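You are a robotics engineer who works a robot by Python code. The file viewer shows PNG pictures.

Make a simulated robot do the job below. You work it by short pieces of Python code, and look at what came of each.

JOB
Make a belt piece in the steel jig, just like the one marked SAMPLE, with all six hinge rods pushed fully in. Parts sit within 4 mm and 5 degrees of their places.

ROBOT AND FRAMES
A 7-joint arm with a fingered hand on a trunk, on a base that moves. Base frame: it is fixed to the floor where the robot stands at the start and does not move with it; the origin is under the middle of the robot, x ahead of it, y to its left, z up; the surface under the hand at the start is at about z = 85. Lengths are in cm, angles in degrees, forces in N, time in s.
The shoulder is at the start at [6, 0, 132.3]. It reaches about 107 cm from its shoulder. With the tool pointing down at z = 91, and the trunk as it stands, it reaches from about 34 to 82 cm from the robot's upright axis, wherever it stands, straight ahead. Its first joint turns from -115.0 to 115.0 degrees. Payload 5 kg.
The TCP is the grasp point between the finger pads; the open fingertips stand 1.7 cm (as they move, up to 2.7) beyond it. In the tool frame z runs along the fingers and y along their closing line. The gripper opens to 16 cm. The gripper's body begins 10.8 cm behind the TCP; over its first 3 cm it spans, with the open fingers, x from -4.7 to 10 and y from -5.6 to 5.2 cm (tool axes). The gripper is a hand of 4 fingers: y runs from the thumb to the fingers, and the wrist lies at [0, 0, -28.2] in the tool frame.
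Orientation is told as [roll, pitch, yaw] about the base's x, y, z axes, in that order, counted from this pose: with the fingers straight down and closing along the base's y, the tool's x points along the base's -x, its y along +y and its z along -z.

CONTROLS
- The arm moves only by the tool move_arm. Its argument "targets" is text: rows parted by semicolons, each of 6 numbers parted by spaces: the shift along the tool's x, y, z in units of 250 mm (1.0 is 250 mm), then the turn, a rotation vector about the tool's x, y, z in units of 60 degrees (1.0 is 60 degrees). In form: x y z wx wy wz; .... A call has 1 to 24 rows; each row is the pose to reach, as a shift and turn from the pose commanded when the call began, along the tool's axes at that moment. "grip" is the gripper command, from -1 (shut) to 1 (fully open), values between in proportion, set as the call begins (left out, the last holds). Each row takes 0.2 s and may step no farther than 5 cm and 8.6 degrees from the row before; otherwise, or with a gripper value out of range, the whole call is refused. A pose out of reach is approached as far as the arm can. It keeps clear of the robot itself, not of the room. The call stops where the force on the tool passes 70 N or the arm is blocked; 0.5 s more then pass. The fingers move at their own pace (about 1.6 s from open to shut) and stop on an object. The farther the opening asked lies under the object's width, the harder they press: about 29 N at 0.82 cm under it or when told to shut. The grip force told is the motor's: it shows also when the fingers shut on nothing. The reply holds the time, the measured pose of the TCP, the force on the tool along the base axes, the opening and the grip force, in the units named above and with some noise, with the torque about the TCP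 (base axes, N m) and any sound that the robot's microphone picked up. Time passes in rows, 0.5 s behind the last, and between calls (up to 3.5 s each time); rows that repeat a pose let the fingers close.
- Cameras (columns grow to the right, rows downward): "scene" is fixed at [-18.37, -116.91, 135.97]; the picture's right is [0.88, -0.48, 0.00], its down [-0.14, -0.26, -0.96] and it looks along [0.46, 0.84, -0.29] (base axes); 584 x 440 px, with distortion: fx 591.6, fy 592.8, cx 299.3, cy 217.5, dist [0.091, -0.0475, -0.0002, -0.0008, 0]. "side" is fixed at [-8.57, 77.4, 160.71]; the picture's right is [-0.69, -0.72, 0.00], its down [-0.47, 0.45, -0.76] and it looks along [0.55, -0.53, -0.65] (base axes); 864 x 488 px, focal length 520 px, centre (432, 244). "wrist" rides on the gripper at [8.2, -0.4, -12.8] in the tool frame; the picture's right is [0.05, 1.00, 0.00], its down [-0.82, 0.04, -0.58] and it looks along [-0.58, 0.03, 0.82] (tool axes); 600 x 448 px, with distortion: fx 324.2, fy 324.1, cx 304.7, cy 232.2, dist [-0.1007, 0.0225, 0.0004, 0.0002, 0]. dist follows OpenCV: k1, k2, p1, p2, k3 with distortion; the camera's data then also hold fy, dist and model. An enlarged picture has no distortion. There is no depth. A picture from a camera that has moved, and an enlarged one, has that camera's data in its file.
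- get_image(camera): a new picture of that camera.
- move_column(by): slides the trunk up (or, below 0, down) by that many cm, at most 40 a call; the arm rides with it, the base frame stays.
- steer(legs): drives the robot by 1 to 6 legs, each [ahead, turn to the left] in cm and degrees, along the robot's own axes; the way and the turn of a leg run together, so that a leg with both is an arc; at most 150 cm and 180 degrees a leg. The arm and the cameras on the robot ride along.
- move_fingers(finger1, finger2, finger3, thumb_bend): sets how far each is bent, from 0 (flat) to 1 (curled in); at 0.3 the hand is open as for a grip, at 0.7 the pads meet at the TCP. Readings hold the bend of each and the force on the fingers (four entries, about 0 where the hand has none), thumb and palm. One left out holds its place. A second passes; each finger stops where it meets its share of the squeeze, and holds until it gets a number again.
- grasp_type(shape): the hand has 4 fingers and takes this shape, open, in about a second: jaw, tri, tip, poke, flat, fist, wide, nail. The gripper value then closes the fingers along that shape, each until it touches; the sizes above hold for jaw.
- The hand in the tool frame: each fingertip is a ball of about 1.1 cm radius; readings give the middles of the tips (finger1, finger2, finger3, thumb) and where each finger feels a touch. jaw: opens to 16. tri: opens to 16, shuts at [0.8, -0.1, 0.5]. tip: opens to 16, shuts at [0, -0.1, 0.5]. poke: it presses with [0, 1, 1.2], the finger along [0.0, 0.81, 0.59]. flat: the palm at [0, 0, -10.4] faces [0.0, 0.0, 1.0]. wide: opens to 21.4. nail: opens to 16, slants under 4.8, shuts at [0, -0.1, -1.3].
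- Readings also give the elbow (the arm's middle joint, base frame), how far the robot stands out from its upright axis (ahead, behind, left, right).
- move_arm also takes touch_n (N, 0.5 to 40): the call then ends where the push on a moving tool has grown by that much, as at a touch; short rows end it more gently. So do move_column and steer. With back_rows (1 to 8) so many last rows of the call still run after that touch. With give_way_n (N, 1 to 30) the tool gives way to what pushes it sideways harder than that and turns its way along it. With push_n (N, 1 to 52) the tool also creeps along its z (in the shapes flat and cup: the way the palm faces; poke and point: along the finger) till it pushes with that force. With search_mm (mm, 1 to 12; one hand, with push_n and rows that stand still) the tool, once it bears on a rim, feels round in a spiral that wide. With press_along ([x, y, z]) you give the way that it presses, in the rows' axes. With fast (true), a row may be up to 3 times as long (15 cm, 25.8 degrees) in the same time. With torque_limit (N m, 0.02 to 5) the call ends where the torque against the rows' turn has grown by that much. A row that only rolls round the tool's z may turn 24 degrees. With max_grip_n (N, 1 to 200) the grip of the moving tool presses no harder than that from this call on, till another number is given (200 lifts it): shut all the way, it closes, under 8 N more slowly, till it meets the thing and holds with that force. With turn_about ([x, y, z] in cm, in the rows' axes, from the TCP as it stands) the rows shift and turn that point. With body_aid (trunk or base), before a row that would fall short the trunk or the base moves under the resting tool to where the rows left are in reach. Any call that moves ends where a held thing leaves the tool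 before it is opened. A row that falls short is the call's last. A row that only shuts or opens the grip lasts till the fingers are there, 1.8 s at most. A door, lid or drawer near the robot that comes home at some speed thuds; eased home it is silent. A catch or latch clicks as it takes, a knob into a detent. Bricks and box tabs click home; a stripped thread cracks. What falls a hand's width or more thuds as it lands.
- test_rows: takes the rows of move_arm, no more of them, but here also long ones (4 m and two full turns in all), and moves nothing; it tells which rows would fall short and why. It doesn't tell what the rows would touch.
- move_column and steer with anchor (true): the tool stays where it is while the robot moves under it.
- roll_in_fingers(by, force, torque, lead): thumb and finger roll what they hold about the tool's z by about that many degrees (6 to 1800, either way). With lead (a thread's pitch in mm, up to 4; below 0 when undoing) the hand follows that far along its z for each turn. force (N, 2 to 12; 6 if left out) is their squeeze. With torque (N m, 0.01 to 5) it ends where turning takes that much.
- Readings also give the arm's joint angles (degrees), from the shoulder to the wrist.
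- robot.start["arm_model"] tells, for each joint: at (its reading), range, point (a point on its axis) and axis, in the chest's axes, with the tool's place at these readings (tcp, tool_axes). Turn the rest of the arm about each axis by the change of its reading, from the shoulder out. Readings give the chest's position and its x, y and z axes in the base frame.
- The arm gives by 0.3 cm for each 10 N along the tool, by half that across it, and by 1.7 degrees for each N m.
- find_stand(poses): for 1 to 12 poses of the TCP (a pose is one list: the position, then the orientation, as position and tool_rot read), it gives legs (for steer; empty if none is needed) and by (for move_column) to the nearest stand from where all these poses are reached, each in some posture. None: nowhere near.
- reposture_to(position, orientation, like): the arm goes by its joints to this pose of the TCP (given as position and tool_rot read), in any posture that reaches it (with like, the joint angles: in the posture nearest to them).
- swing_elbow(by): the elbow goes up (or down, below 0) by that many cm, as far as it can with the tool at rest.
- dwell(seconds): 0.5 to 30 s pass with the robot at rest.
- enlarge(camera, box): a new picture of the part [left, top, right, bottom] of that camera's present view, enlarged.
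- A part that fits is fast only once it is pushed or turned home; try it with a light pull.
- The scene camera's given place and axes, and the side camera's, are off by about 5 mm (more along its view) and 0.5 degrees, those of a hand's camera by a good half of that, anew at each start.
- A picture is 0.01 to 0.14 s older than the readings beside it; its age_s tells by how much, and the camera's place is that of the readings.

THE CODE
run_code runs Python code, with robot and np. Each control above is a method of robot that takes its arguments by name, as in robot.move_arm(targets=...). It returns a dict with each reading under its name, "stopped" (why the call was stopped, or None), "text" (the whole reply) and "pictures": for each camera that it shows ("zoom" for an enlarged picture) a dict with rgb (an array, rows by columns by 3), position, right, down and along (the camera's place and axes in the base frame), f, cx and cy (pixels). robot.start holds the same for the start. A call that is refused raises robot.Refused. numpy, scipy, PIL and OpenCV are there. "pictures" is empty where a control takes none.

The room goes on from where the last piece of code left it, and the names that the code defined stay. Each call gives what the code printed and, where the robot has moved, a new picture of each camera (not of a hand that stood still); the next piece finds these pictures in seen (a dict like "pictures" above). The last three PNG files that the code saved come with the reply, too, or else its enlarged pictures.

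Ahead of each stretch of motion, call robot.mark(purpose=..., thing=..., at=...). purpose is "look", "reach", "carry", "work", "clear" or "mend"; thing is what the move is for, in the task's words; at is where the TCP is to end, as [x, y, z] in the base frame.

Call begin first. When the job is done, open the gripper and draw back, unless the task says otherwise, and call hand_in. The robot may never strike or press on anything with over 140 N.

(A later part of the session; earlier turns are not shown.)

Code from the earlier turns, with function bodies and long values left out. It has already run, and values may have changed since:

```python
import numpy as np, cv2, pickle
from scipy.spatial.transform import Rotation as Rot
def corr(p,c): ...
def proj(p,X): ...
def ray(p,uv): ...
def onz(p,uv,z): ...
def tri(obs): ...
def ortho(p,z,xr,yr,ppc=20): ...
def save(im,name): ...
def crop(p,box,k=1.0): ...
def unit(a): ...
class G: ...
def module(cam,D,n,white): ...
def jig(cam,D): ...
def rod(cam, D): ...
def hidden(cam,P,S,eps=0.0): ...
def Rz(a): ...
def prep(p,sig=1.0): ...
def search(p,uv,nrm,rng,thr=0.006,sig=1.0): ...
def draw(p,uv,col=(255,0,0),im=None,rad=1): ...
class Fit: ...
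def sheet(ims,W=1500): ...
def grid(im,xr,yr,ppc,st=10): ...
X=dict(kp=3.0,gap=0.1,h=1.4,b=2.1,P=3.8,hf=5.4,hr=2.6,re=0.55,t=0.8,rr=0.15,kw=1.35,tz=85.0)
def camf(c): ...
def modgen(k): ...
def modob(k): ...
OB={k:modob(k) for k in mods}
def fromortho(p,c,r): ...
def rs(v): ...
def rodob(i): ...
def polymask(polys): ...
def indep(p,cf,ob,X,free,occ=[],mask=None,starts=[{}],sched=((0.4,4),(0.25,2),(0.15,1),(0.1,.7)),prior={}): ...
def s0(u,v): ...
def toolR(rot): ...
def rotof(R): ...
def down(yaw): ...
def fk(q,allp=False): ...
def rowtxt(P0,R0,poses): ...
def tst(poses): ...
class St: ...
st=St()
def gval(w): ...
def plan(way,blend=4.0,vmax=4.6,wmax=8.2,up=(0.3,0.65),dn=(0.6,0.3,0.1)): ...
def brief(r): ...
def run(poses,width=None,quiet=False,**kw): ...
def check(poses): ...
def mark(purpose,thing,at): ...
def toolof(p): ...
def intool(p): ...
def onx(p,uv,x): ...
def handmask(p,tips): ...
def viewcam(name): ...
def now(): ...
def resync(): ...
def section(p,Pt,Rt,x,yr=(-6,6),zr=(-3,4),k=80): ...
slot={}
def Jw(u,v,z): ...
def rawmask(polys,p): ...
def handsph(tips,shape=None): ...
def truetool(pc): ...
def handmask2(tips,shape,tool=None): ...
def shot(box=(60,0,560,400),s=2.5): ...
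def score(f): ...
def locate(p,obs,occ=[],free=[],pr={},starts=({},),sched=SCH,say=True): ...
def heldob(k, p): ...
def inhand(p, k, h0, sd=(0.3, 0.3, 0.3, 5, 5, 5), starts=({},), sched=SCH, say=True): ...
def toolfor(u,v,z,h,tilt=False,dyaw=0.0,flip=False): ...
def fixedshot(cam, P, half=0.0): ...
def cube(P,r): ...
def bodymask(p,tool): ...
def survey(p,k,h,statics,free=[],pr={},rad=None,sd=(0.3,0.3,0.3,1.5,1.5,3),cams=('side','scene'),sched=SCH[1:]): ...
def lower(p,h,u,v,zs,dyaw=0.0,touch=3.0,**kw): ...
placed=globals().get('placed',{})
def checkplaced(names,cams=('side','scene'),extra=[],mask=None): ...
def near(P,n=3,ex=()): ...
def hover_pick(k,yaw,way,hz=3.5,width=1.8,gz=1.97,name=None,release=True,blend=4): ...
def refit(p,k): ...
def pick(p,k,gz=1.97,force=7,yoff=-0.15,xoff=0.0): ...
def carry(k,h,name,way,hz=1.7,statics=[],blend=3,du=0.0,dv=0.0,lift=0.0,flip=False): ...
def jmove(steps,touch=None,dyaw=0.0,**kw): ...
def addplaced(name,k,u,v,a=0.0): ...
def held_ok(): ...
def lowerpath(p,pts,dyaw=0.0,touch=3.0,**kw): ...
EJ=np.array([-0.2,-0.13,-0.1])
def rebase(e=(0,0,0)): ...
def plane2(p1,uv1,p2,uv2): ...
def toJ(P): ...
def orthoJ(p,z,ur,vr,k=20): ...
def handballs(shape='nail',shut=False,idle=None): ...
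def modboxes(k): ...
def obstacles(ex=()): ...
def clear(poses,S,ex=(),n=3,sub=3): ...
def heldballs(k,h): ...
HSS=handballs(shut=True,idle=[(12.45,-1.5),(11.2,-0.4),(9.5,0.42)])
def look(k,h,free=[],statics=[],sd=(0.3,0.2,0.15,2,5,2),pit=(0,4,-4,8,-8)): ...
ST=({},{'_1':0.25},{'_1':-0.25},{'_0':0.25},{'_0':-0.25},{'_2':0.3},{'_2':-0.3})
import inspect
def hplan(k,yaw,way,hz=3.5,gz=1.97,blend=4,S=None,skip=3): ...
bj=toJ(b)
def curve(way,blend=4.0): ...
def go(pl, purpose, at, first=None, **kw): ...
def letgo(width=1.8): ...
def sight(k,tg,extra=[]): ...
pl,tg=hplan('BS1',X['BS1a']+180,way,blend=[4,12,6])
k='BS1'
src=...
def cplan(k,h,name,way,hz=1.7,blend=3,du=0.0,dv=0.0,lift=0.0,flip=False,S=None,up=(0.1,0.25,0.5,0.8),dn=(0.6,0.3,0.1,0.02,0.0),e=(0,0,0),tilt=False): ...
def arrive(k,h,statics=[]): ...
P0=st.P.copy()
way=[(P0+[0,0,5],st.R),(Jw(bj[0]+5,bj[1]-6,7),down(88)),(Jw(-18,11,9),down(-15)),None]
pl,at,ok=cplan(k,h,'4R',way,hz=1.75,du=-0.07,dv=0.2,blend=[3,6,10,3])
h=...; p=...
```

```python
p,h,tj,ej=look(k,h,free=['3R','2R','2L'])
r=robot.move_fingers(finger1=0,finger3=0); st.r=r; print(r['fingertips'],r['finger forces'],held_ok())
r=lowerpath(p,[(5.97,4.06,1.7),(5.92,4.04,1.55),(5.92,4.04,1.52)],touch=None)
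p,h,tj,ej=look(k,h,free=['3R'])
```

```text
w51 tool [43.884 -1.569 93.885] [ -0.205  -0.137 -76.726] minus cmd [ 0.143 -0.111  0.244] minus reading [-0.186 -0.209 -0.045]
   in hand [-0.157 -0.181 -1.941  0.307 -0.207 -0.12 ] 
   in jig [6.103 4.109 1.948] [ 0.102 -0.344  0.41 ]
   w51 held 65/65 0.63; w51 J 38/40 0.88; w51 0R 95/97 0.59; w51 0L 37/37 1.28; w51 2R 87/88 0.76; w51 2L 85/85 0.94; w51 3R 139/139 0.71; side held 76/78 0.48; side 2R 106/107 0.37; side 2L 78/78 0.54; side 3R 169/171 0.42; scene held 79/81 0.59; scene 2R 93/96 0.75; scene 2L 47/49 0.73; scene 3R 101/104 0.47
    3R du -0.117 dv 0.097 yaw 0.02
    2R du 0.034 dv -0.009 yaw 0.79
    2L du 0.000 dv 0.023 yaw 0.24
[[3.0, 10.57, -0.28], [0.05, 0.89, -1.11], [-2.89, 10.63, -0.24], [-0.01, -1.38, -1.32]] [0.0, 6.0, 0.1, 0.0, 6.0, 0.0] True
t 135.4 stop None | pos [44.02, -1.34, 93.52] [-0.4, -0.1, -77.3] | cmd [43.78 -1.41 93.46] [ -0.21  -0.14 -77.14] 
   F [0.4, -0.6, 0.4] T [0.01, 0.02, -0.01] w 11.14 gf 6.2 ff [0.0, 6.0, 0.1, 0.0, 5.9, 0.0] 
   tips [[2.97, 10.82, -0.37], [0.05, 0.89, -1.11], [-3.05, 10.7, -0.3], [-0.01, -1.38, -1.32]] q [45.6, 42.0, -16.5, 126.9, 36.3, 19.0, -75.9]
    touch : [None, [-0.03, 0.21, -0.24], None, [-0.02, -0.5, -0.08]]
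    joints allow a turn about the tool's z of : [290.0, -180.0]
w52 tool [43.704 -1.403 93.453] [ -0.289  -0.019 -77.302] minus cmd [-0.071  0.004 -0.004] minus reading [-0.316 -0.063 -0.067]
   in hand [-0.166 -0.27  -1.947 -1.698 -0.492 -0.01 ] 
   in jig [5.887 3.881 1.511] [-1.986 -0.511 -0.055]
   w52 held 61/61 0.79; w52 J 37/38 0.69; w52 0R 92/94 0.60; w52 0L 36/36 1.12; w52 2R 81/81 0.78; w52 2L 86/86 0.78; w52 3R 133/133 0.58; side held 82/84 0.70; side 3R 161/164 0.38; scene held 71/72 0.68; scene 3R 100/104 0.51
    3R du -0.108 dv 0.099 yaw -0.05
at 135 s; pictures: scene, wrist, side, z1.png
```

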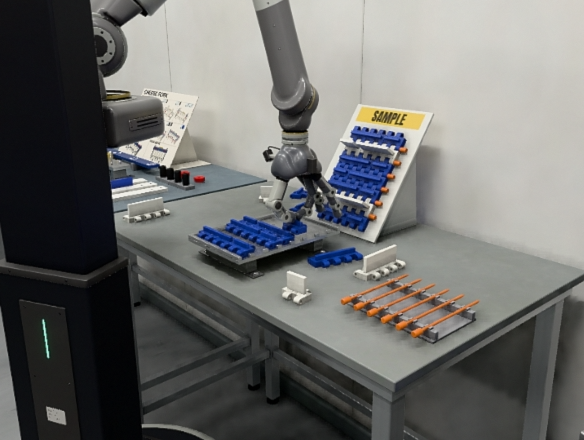

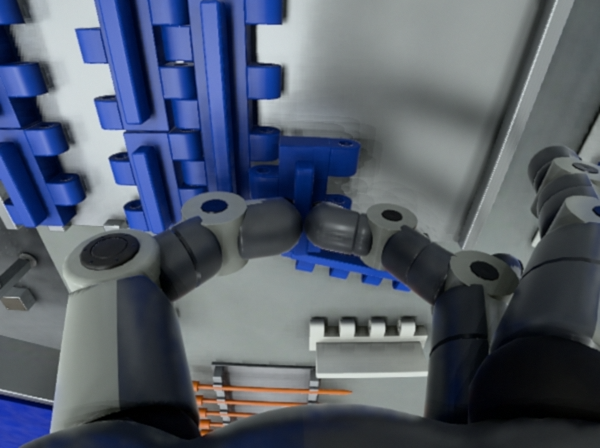

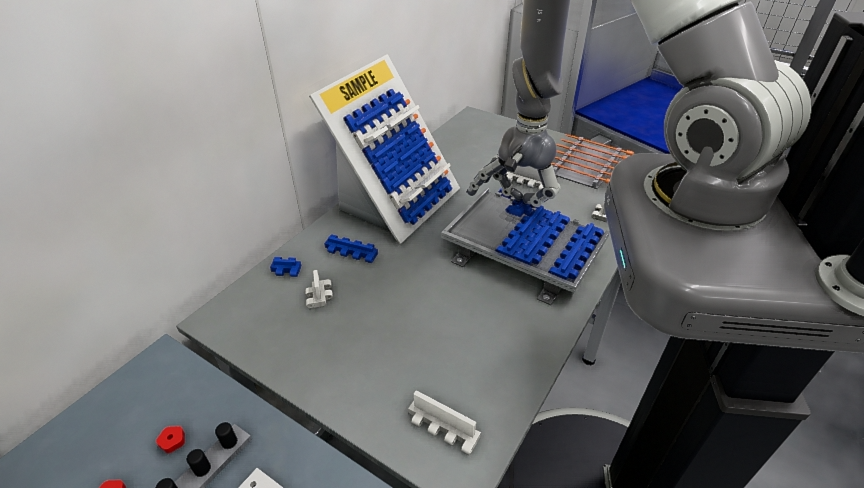

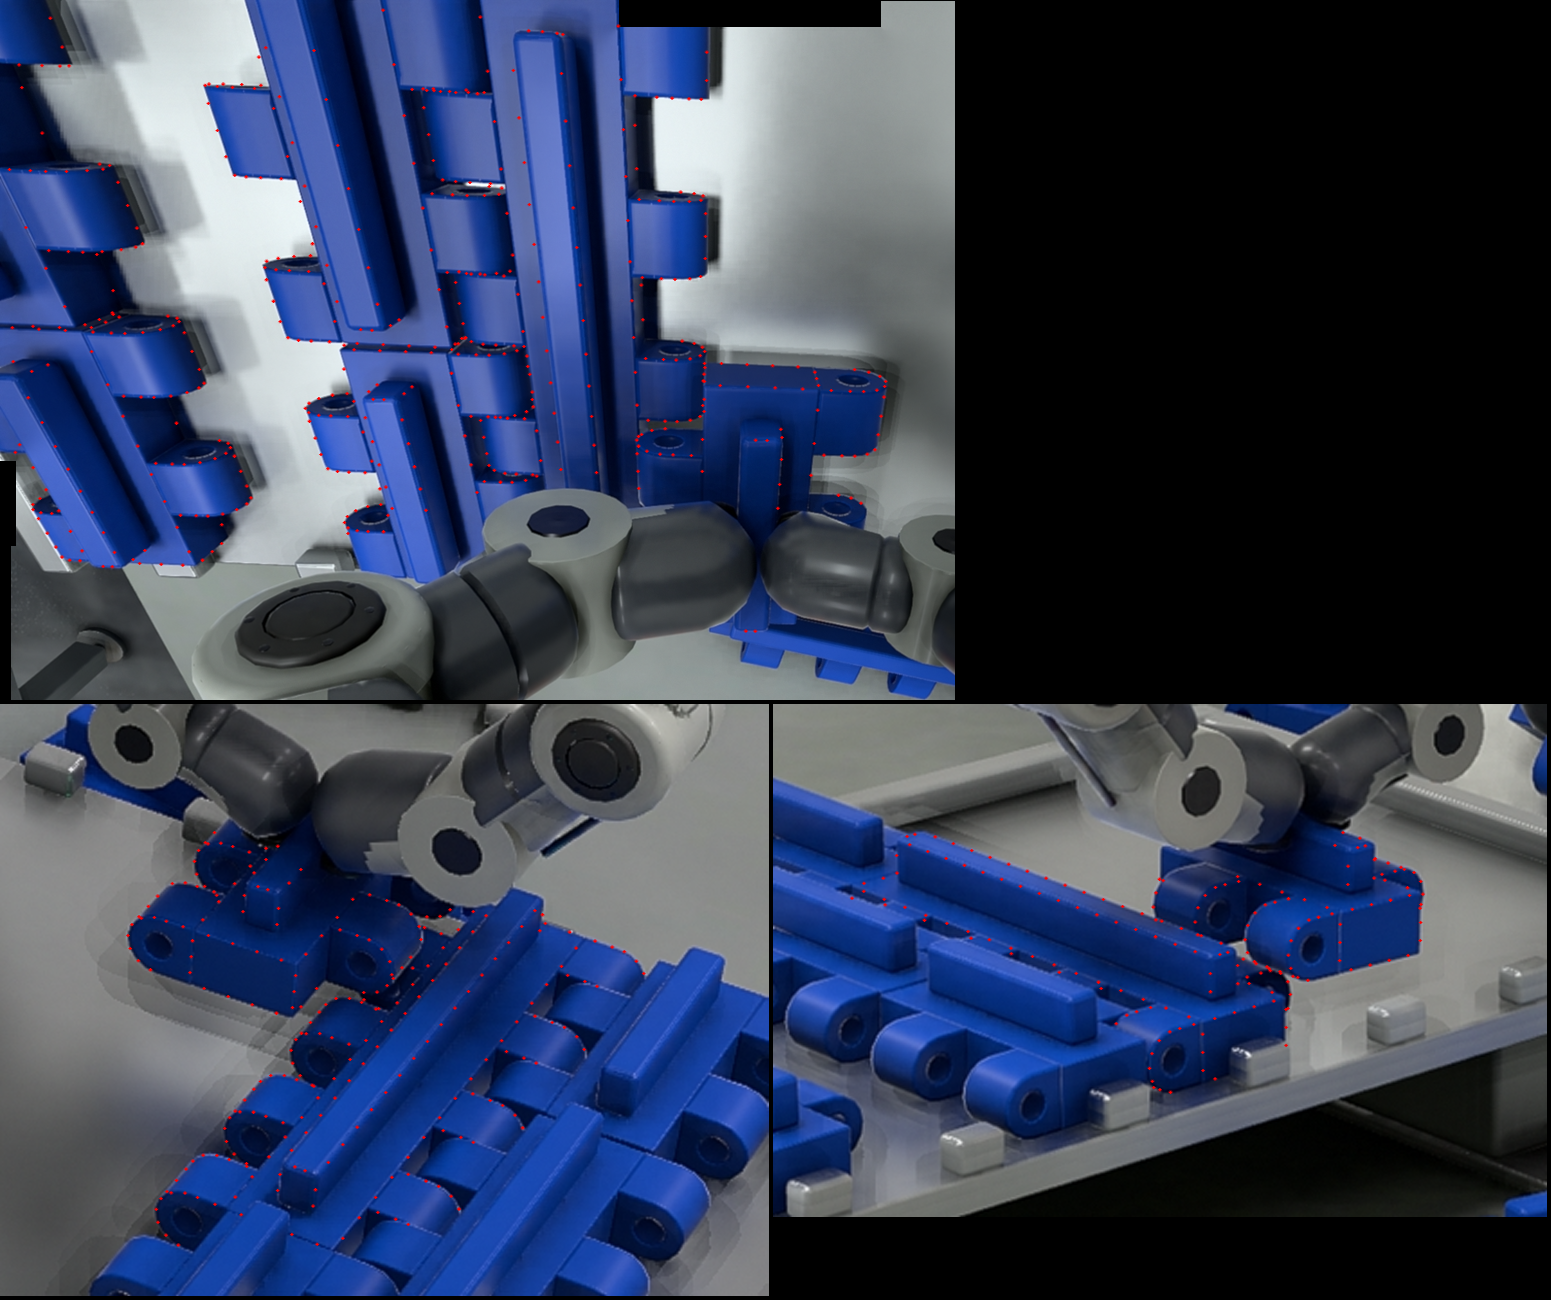

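```python
r=lowerpath(p,[(5.90,3.95,1.3),(5.90,3.96,1.0),(5.94,3.94,0.6),(6.02,3.9,0.25),(6.07,3.87,0.09)],touch=3)
p,h,tj,ej=look(k,h,free=['3R','2R'])
```

```text
t 136.9 stop None | pos [44.08, -1.28, 92.15] [-0.4, -0.1, -77.3] | cmd [43.73 -1.58 92.03] [ -0.29  -0.02 -77.25] 
   F [0.7, 0.4, 1.0] T [-0.01, -0.02, 0.0] w 11.21 gf 6.1 ff [0.0, 6.6, 0.1, 0.0, 6.2, 0.0] 
   tips [[2.97, 10.82, -0.37], [0.05, 0.89, -1.11], [-3.05, 10.7, -0.3], [-0.01, -1.45, -1.19]] q [47.4, 43.9, -14.6, 126.1, 37.6, 17.1, -76.4]
    touch : [None, [-0.04, 0.24, -0.15], None, [0.03, -0.61, -0.13]]
    joints allow a turn about the tool's z of : [290.0, -190.0]
w53 tool [43.792 -1.463 92.02 ] [ -0.25   -0.111 -77.28 ] minus cmd [ 0.058  0.121 -0.012] minus reading [-0.288 -0.183 -0.13 ]
   in hand [-0.166 -0.238 -1.941 -0.846 -0.211 -0.056] 
   in jig [5.968 3.986 0.083] [-1.096 -0.322 -0.081]
   w53 held 57/57 0.63; w53 J 28/28 0.68; w53 0R 70/70 0.65; w53 0L 18/18 1.33; w53 2R 65/67 0.65; w53 2L 85/85 0.97; w53 3R 129/129 0.77; side held 68/70 0.47; side 2R 106/107 0.37; side 3R 146/149 0.40; scene held 52/55 0.82; scene 2R 92/97 0.77; scene 3R 89/96 0.53
    3R du -0.108 dv 0.106 yaw -0.02
    2R du 0.035 dv -0.007 yaw 0.94
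at 137 s; pictures: scene, wrist, side, z1.png
```

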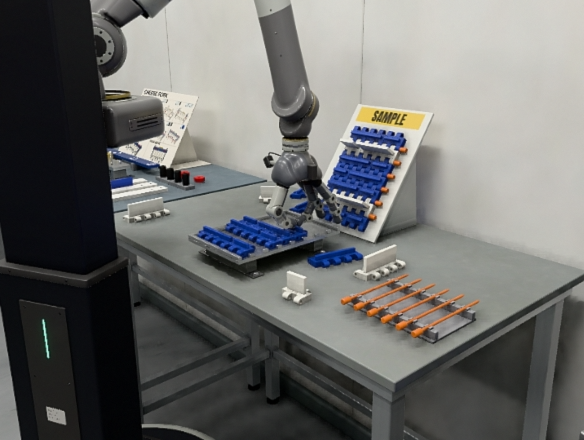

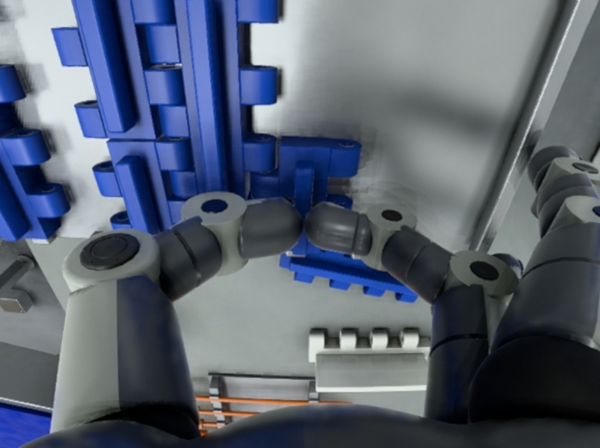

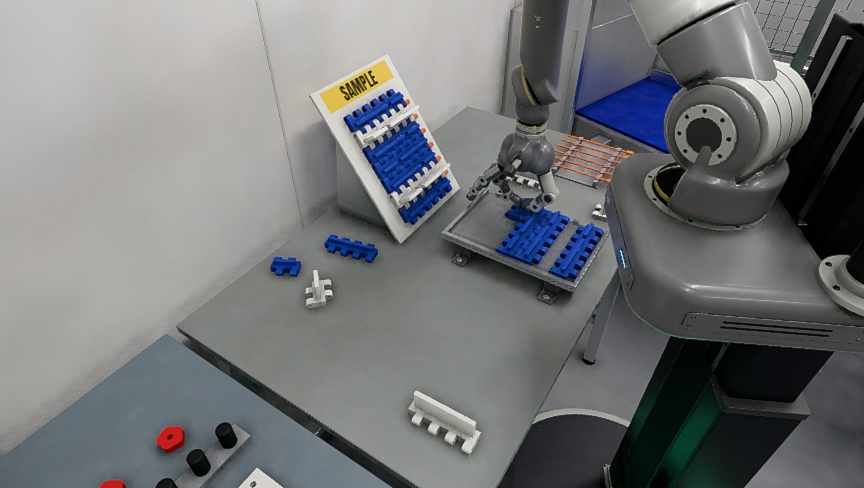

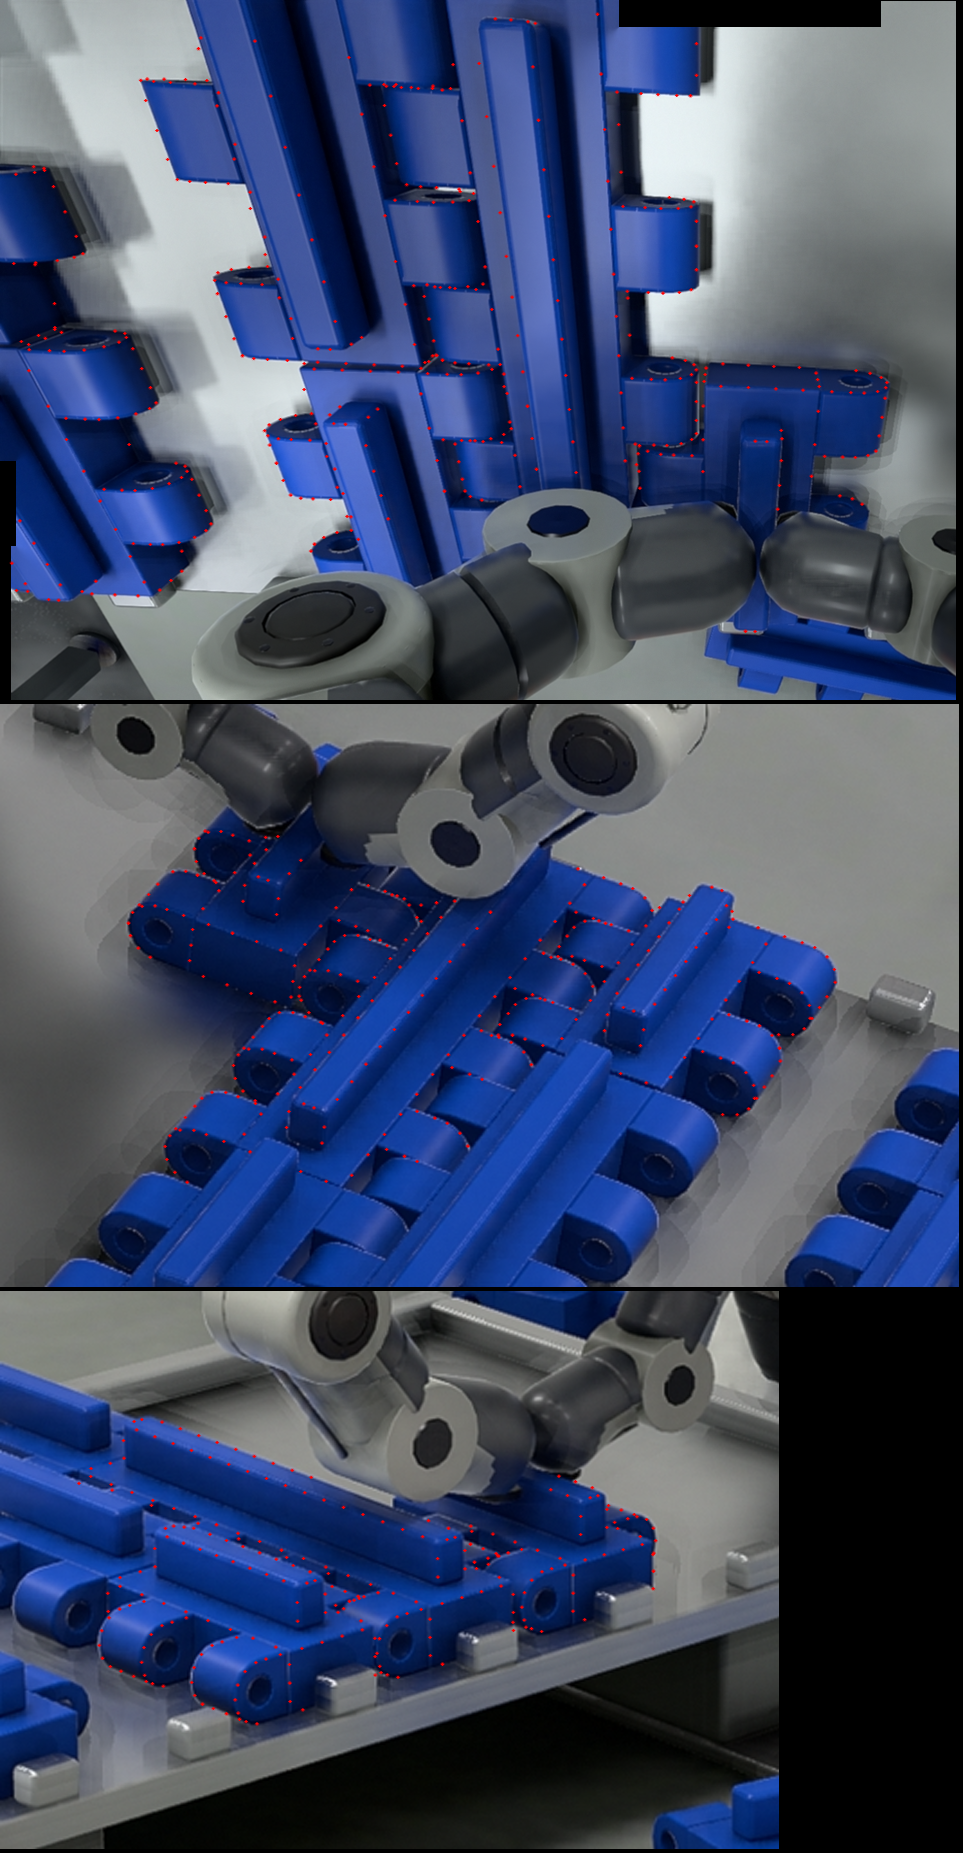

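```python
mark('work',st.thing,st.P)
r=lowerpath(p,[(6.05,3.88,0.085),(6.09,3.80,0.08)],touch=3)
p,h,tj,ej=look(k,h,free=['3R','2R','2L'])
```

```text
t 137.5 stop None | pos [43.99, -1.55, 92.1] [-0.4, -0.1, -77.3] | cmd [43.64 -1.62 92.02] [ -0.25  -0.11 -77.2 ] 
   F [-0.4, -0.2, 0.0] T [0.02, -0.03, -0.01] w 11.17 gf 6.1 ff [0.0, 6.7, 0.1, 0.0, 6.0, 0.0] 
   tips [[2.97, 10.82, -0.37], [0.05, 0.89, -1.11], [-3.05, 10.7, -0.3], [-0.01, -1.45, -1.19]] q [47.7, 43.9, -14.5, 126.1, 37.5, 17.0, -76.5]
    touch : [None, [0.03, 0.19, -0.26], None, [0.0, -0.58, -0.12]]
    joints allow a turn about the tool's z of : [290.0, -190.0]
w54 tool [43.75  -1.594 92.008] [ -0.159  -0.059 -77.304] minus cmd [ 0.112  0.029 -0.009] minus reading [-0.24  -0.044 -0.092]
   in hand [-0.161 -0.217 -1.949 -0.418 -0.276  0.011] 
   in jig [6.089 3.94  0.063] [-0.577 -0.335 -0.038]
   w54 held 58/58 0.57; w54 J 30/30 0.75; w54 0R 68/69 0.72; w54 0L 18/18 0.99; w54 2R 69/69 0.89; w54 2L 85/85 0.94; w54 3R 132/132 0.65; side held 71/71 0.51; side 2R 105/106 0.38; side 2L 108/109 0.43; side 3R 147/149 0.41; scene held 52/54 0.80; scene 2R 94/97 0.73; scene 2L 49/49 0.82; scene 3R 90/94 0.61
    3R du -0.057 dv 0.101 yaw -0.14
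    2R du 0.038 dv -0.009 yaw 0.96
    2L du 0.008 dv 0.028 yaw 0.22
at 138 s; pictures: scene, wrist, side, z1.png
```

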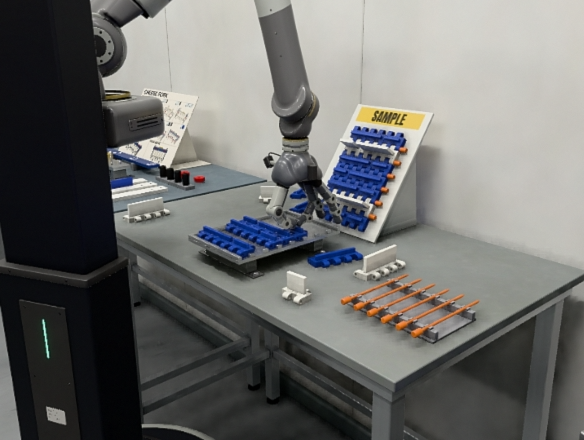

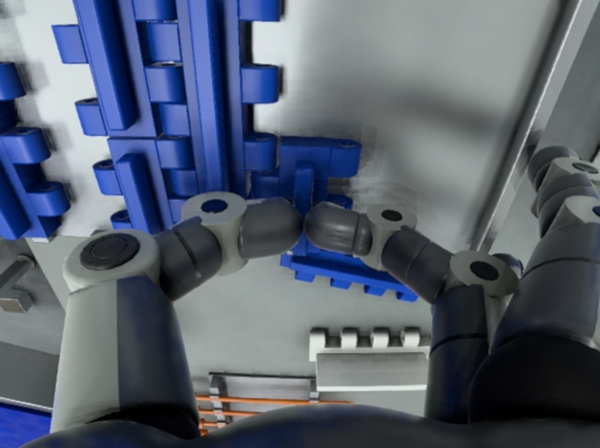

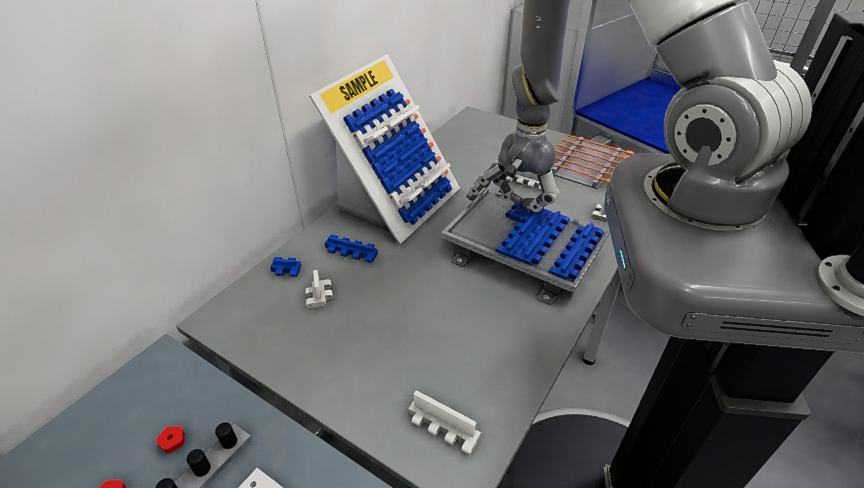

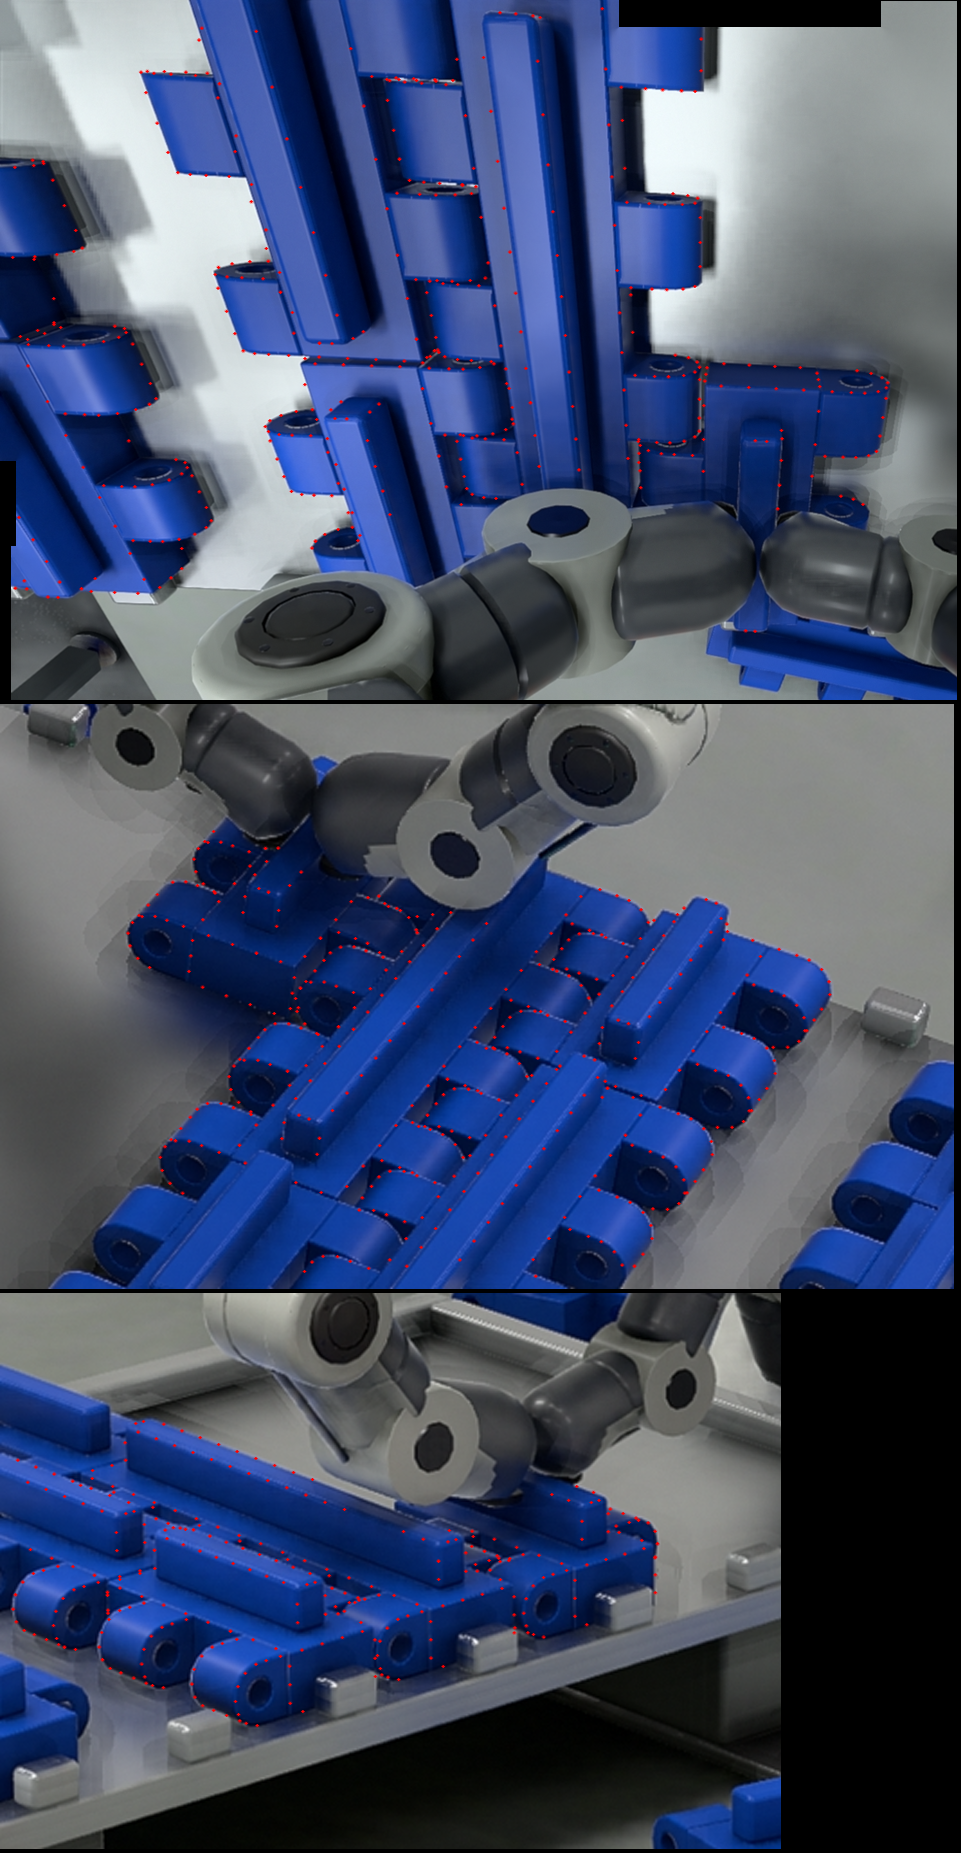

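```python
r=lowerpath(p,[(6.08,3.87,0.075),(6.07,3.80,0.075)],touch=3)
p,h,tj,ej=look(k,h,free=['3R','2R','2L'])
```

```text
t 138.3 stop None | pos [43.76, -1.46, 92.33] [-0.4, -0.2, -77.3] | cmd [43.61 -1.61 92.02] [ -0.16  -0.06 -77.27] 
   F [-0.1, 0.4, 0.3] T [0.03, -0.04, -0.01] w 11.17 gf 6.1 ff [0.0, 6.6, 0.1, 0.0, 5.8, 0.1] 
   tips [[2.97, 10.82, -0.37], [0.05, 0.89, -1.11], [-3.05, 10.7, -0.3], [-0.05, -1.35, -1.33]] q [47.8, 43.7, -14.4, 126.4, 37.6, 16.8, -76.6]
    touch : [None, [0.03, 0.19, -0.16], None, [-0.09, -0.62, -0.17]]
    joints allow a turn about the tool's z of : [290.0, -190.0]
w55 tool [43.561 -1.604 92.08 ] [ -0.228  -0.035 -77.247] minus cmd [-0.048  0.002  0.06 ] minus reading [-0.199 -0.144 -0.25 ]
   in hand [-0.155 -0.227 -1.965 -0.681 -0.34   0.011] 
   in jig [6.062 3.741 0.119] [-0.909 -0.375  0.02 ]
   w55 held 57/57 0.60; w55 J 30/30 0.84; w55 0R 71/74 0.71; w55 0L 22/22 0.79; w55 2R 63/64 0.76; w55 2L 84/84 0.65; w55 3R 132/132 0.99; side held 70/70 0.45; side 2R 104/105 0.39; side 2L 115/117 0.47; side 3R 144/146 0.44; scene held 50/52 0.82; scene 2R 92/97 0.69; scene 2L 52/52 0.78; scene 3R 84/90 0.67
    3R du -0.042 dv 0.016 yaw -0.12
    2R du 0.038 dv -0.010 yaw 0.96
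    2L du 0.007 dv 0.031 yaw 0.28
at 138 s; pictures: scene, wrist, side, z1.png
```

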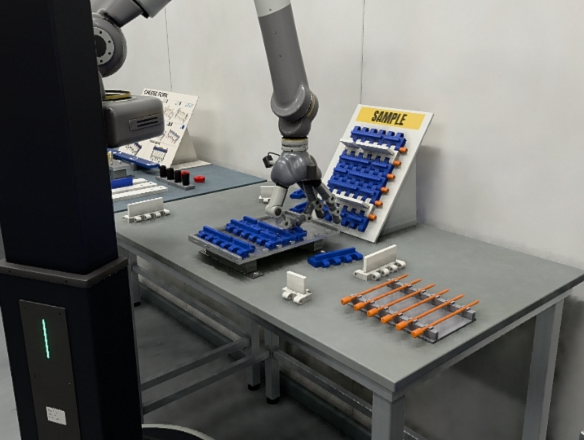

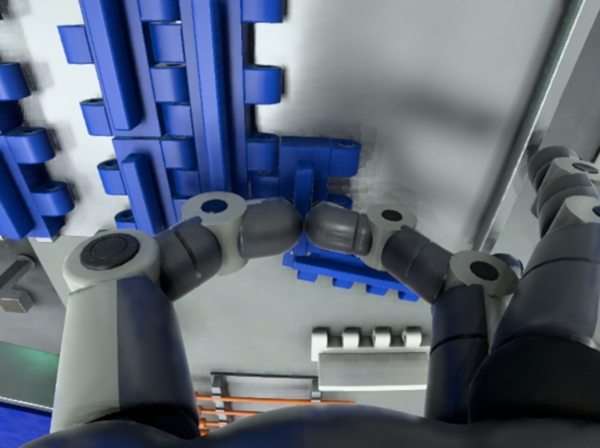

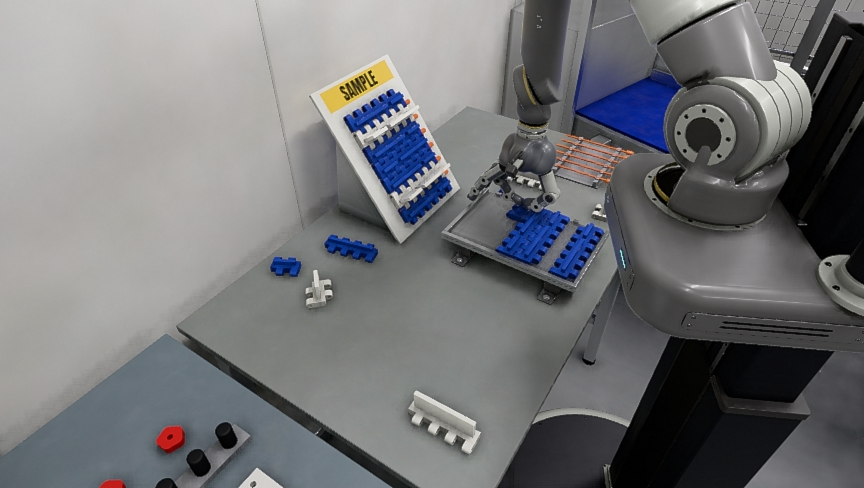

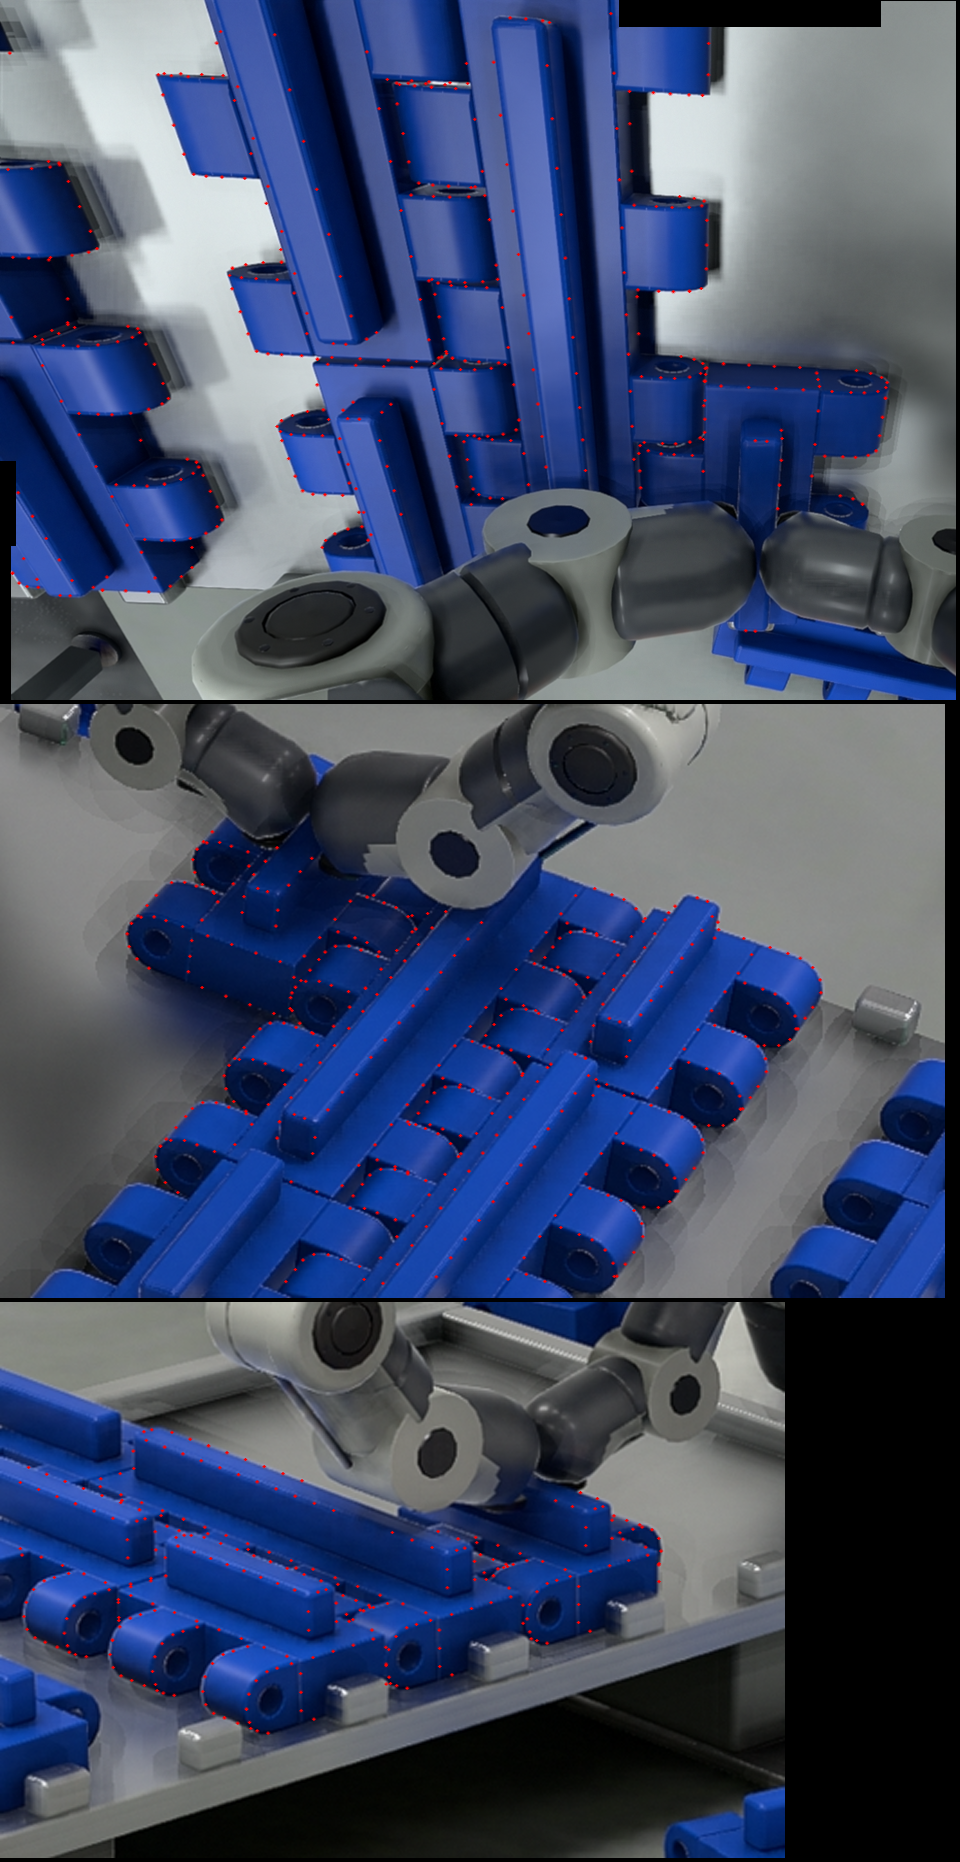

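```python
addplaced('4R','BS1',tj[0],tj[1],ej[2]); rebase(EJ)
k='BS3'; bj=toJ(np.array([X[k+'x'],X[k+'y'],X['tz']+1.97]))
way=[(st.P+[0,0,7],st.R),(Jw(-19,13,9),down(-10)),(Jw(bj[0]-0.5,bj[1]-3,6),down(38))]
pl,tg=hplan(k,X[k+'a'],way,blend=[4,12,5])
```

```text
clearance: wall 2.73 (row 17.0, at [  0.   0. -29.]); BS3 3.44 (row 17.0, at [ 0.   1.9 -1.2]); table 5.57 (row 17.0, at [ 0.  -2.2 -1.4]); sample rib 5.75 (row 2.3, at [-3.  12.4 -1.5])
   clearance: table 2.07 (row 1.0, at [ 0.  -2.2 -1.4]); wall 2.73 (row 0.0, at [  0.   0. -29.]); WS1 3.94 (row 1.0, at [ 3.  12.4 -1.5]); BL1 5.84 (row 1.0, at [ 0.6 -4.6 -2.1])
22
every row is in reach
fingertips at the last pose, as now bent (base frame): [[60.3, 50.0, 91.0], [69.1, 44.6, 91.8], [64.8, 53.9, 91.0], [70.7, 42.9, 92.0]]
at 138 s; pictures: scene, wrist, side
```

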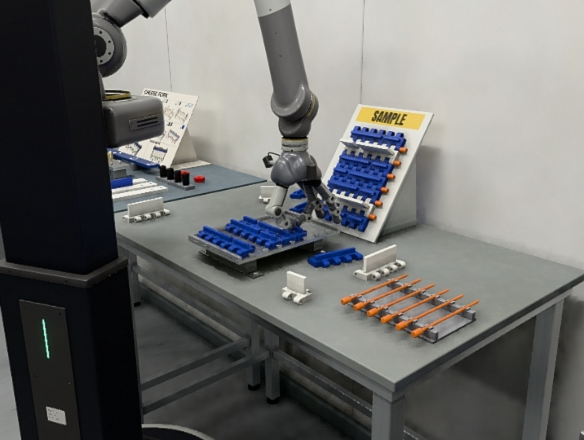

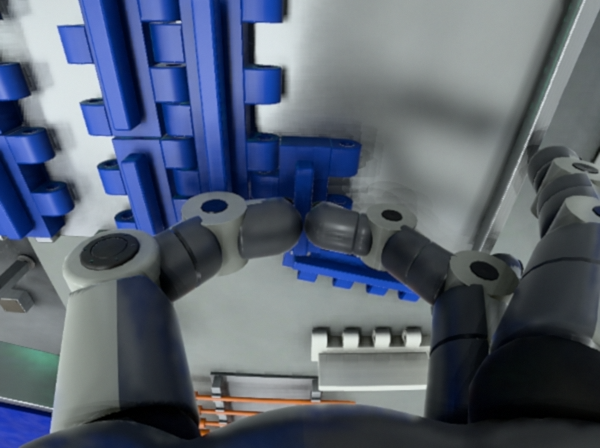

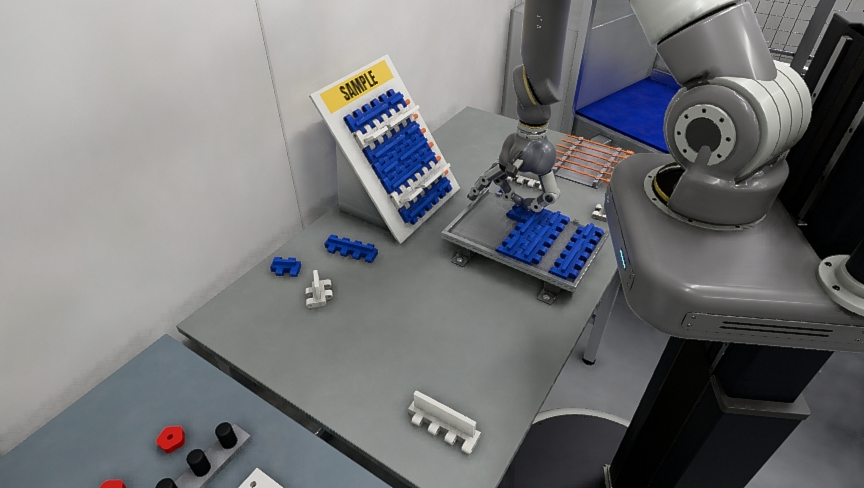

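```python
letgo(); print(st.r['fingertips'],st.r['gripper_width'],st.r['shape']); st.thing='short blue module'
r=go(pl,'reach',tg,first='clear')
p=sight(k,tg); checkplaced(['2L','2R','3L','3R','4R']);
```

```text
[[2.89, 12.33, -1.44], [-0.02, 2.02, -1.24], [-2.97, 12.41, -1.34], [-0.01, -2.19, -1.44]] 1.9 nail
t 144.3 stop None | pos [69.79, 43.95, 90.68] [0.1, -0.2, 42.2] | cmd [69.78 43.81 90.53] [ 0.    0.   41.94] 
   F [0.9, -0.7, 0.4] T [-0.02, 0.03, 0.01] w 1.88 gf 0.0 ff [0.0, 0.0, 0.0, 0.0, 0.1, 0.0] 
   tips [[2.93, 12.38, -1.49], [-0.02, 2.02, -1.24], [-3.03, 12.29, -1.3], [-0.01, -2.19, -1.44]] q [13.9, 70.9, -0.5, 59.4, -14.6, 57.9, -122.7]
    joints allow a turn about the tool's z of : [330.0, -60.0]
w56 tool [69.844 44.202 90.649] [ 0.241 -0.106 42.269] | minus cmd [0.062 0.388 0.124] [ 0.241 -0.106  0.334] | minus reading [ 0.054  0.252 -0.031]
   BS3 110/110 0.32; WS1 73/76 0.52; BL1 31/31 0.66
  placed 2L du 0.011 dv 0.017 yaw 0.16 ['207/207 0.44', '145/148 0.59']
  placed 2R du 0.023 dv -0.013 yaw 0.67 ['105/105 0.40', '93/96 0.67']
  placed 3L du -0.018 dv 0.043 yaw 0.39 ['102/102 0.36', '44/45 0.50']
  placed 3R du -0.017 dv -0.007 yaw -0.08 ['173/175 0.34', '96/99 0.50']
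  placed 4R du 0.045 dv -0.071 yaw 0.00 ['102/106 0.41', '73/74 0.50']
at 144 s; pictures: scene, wrist, side, z1.png, z2.png
```

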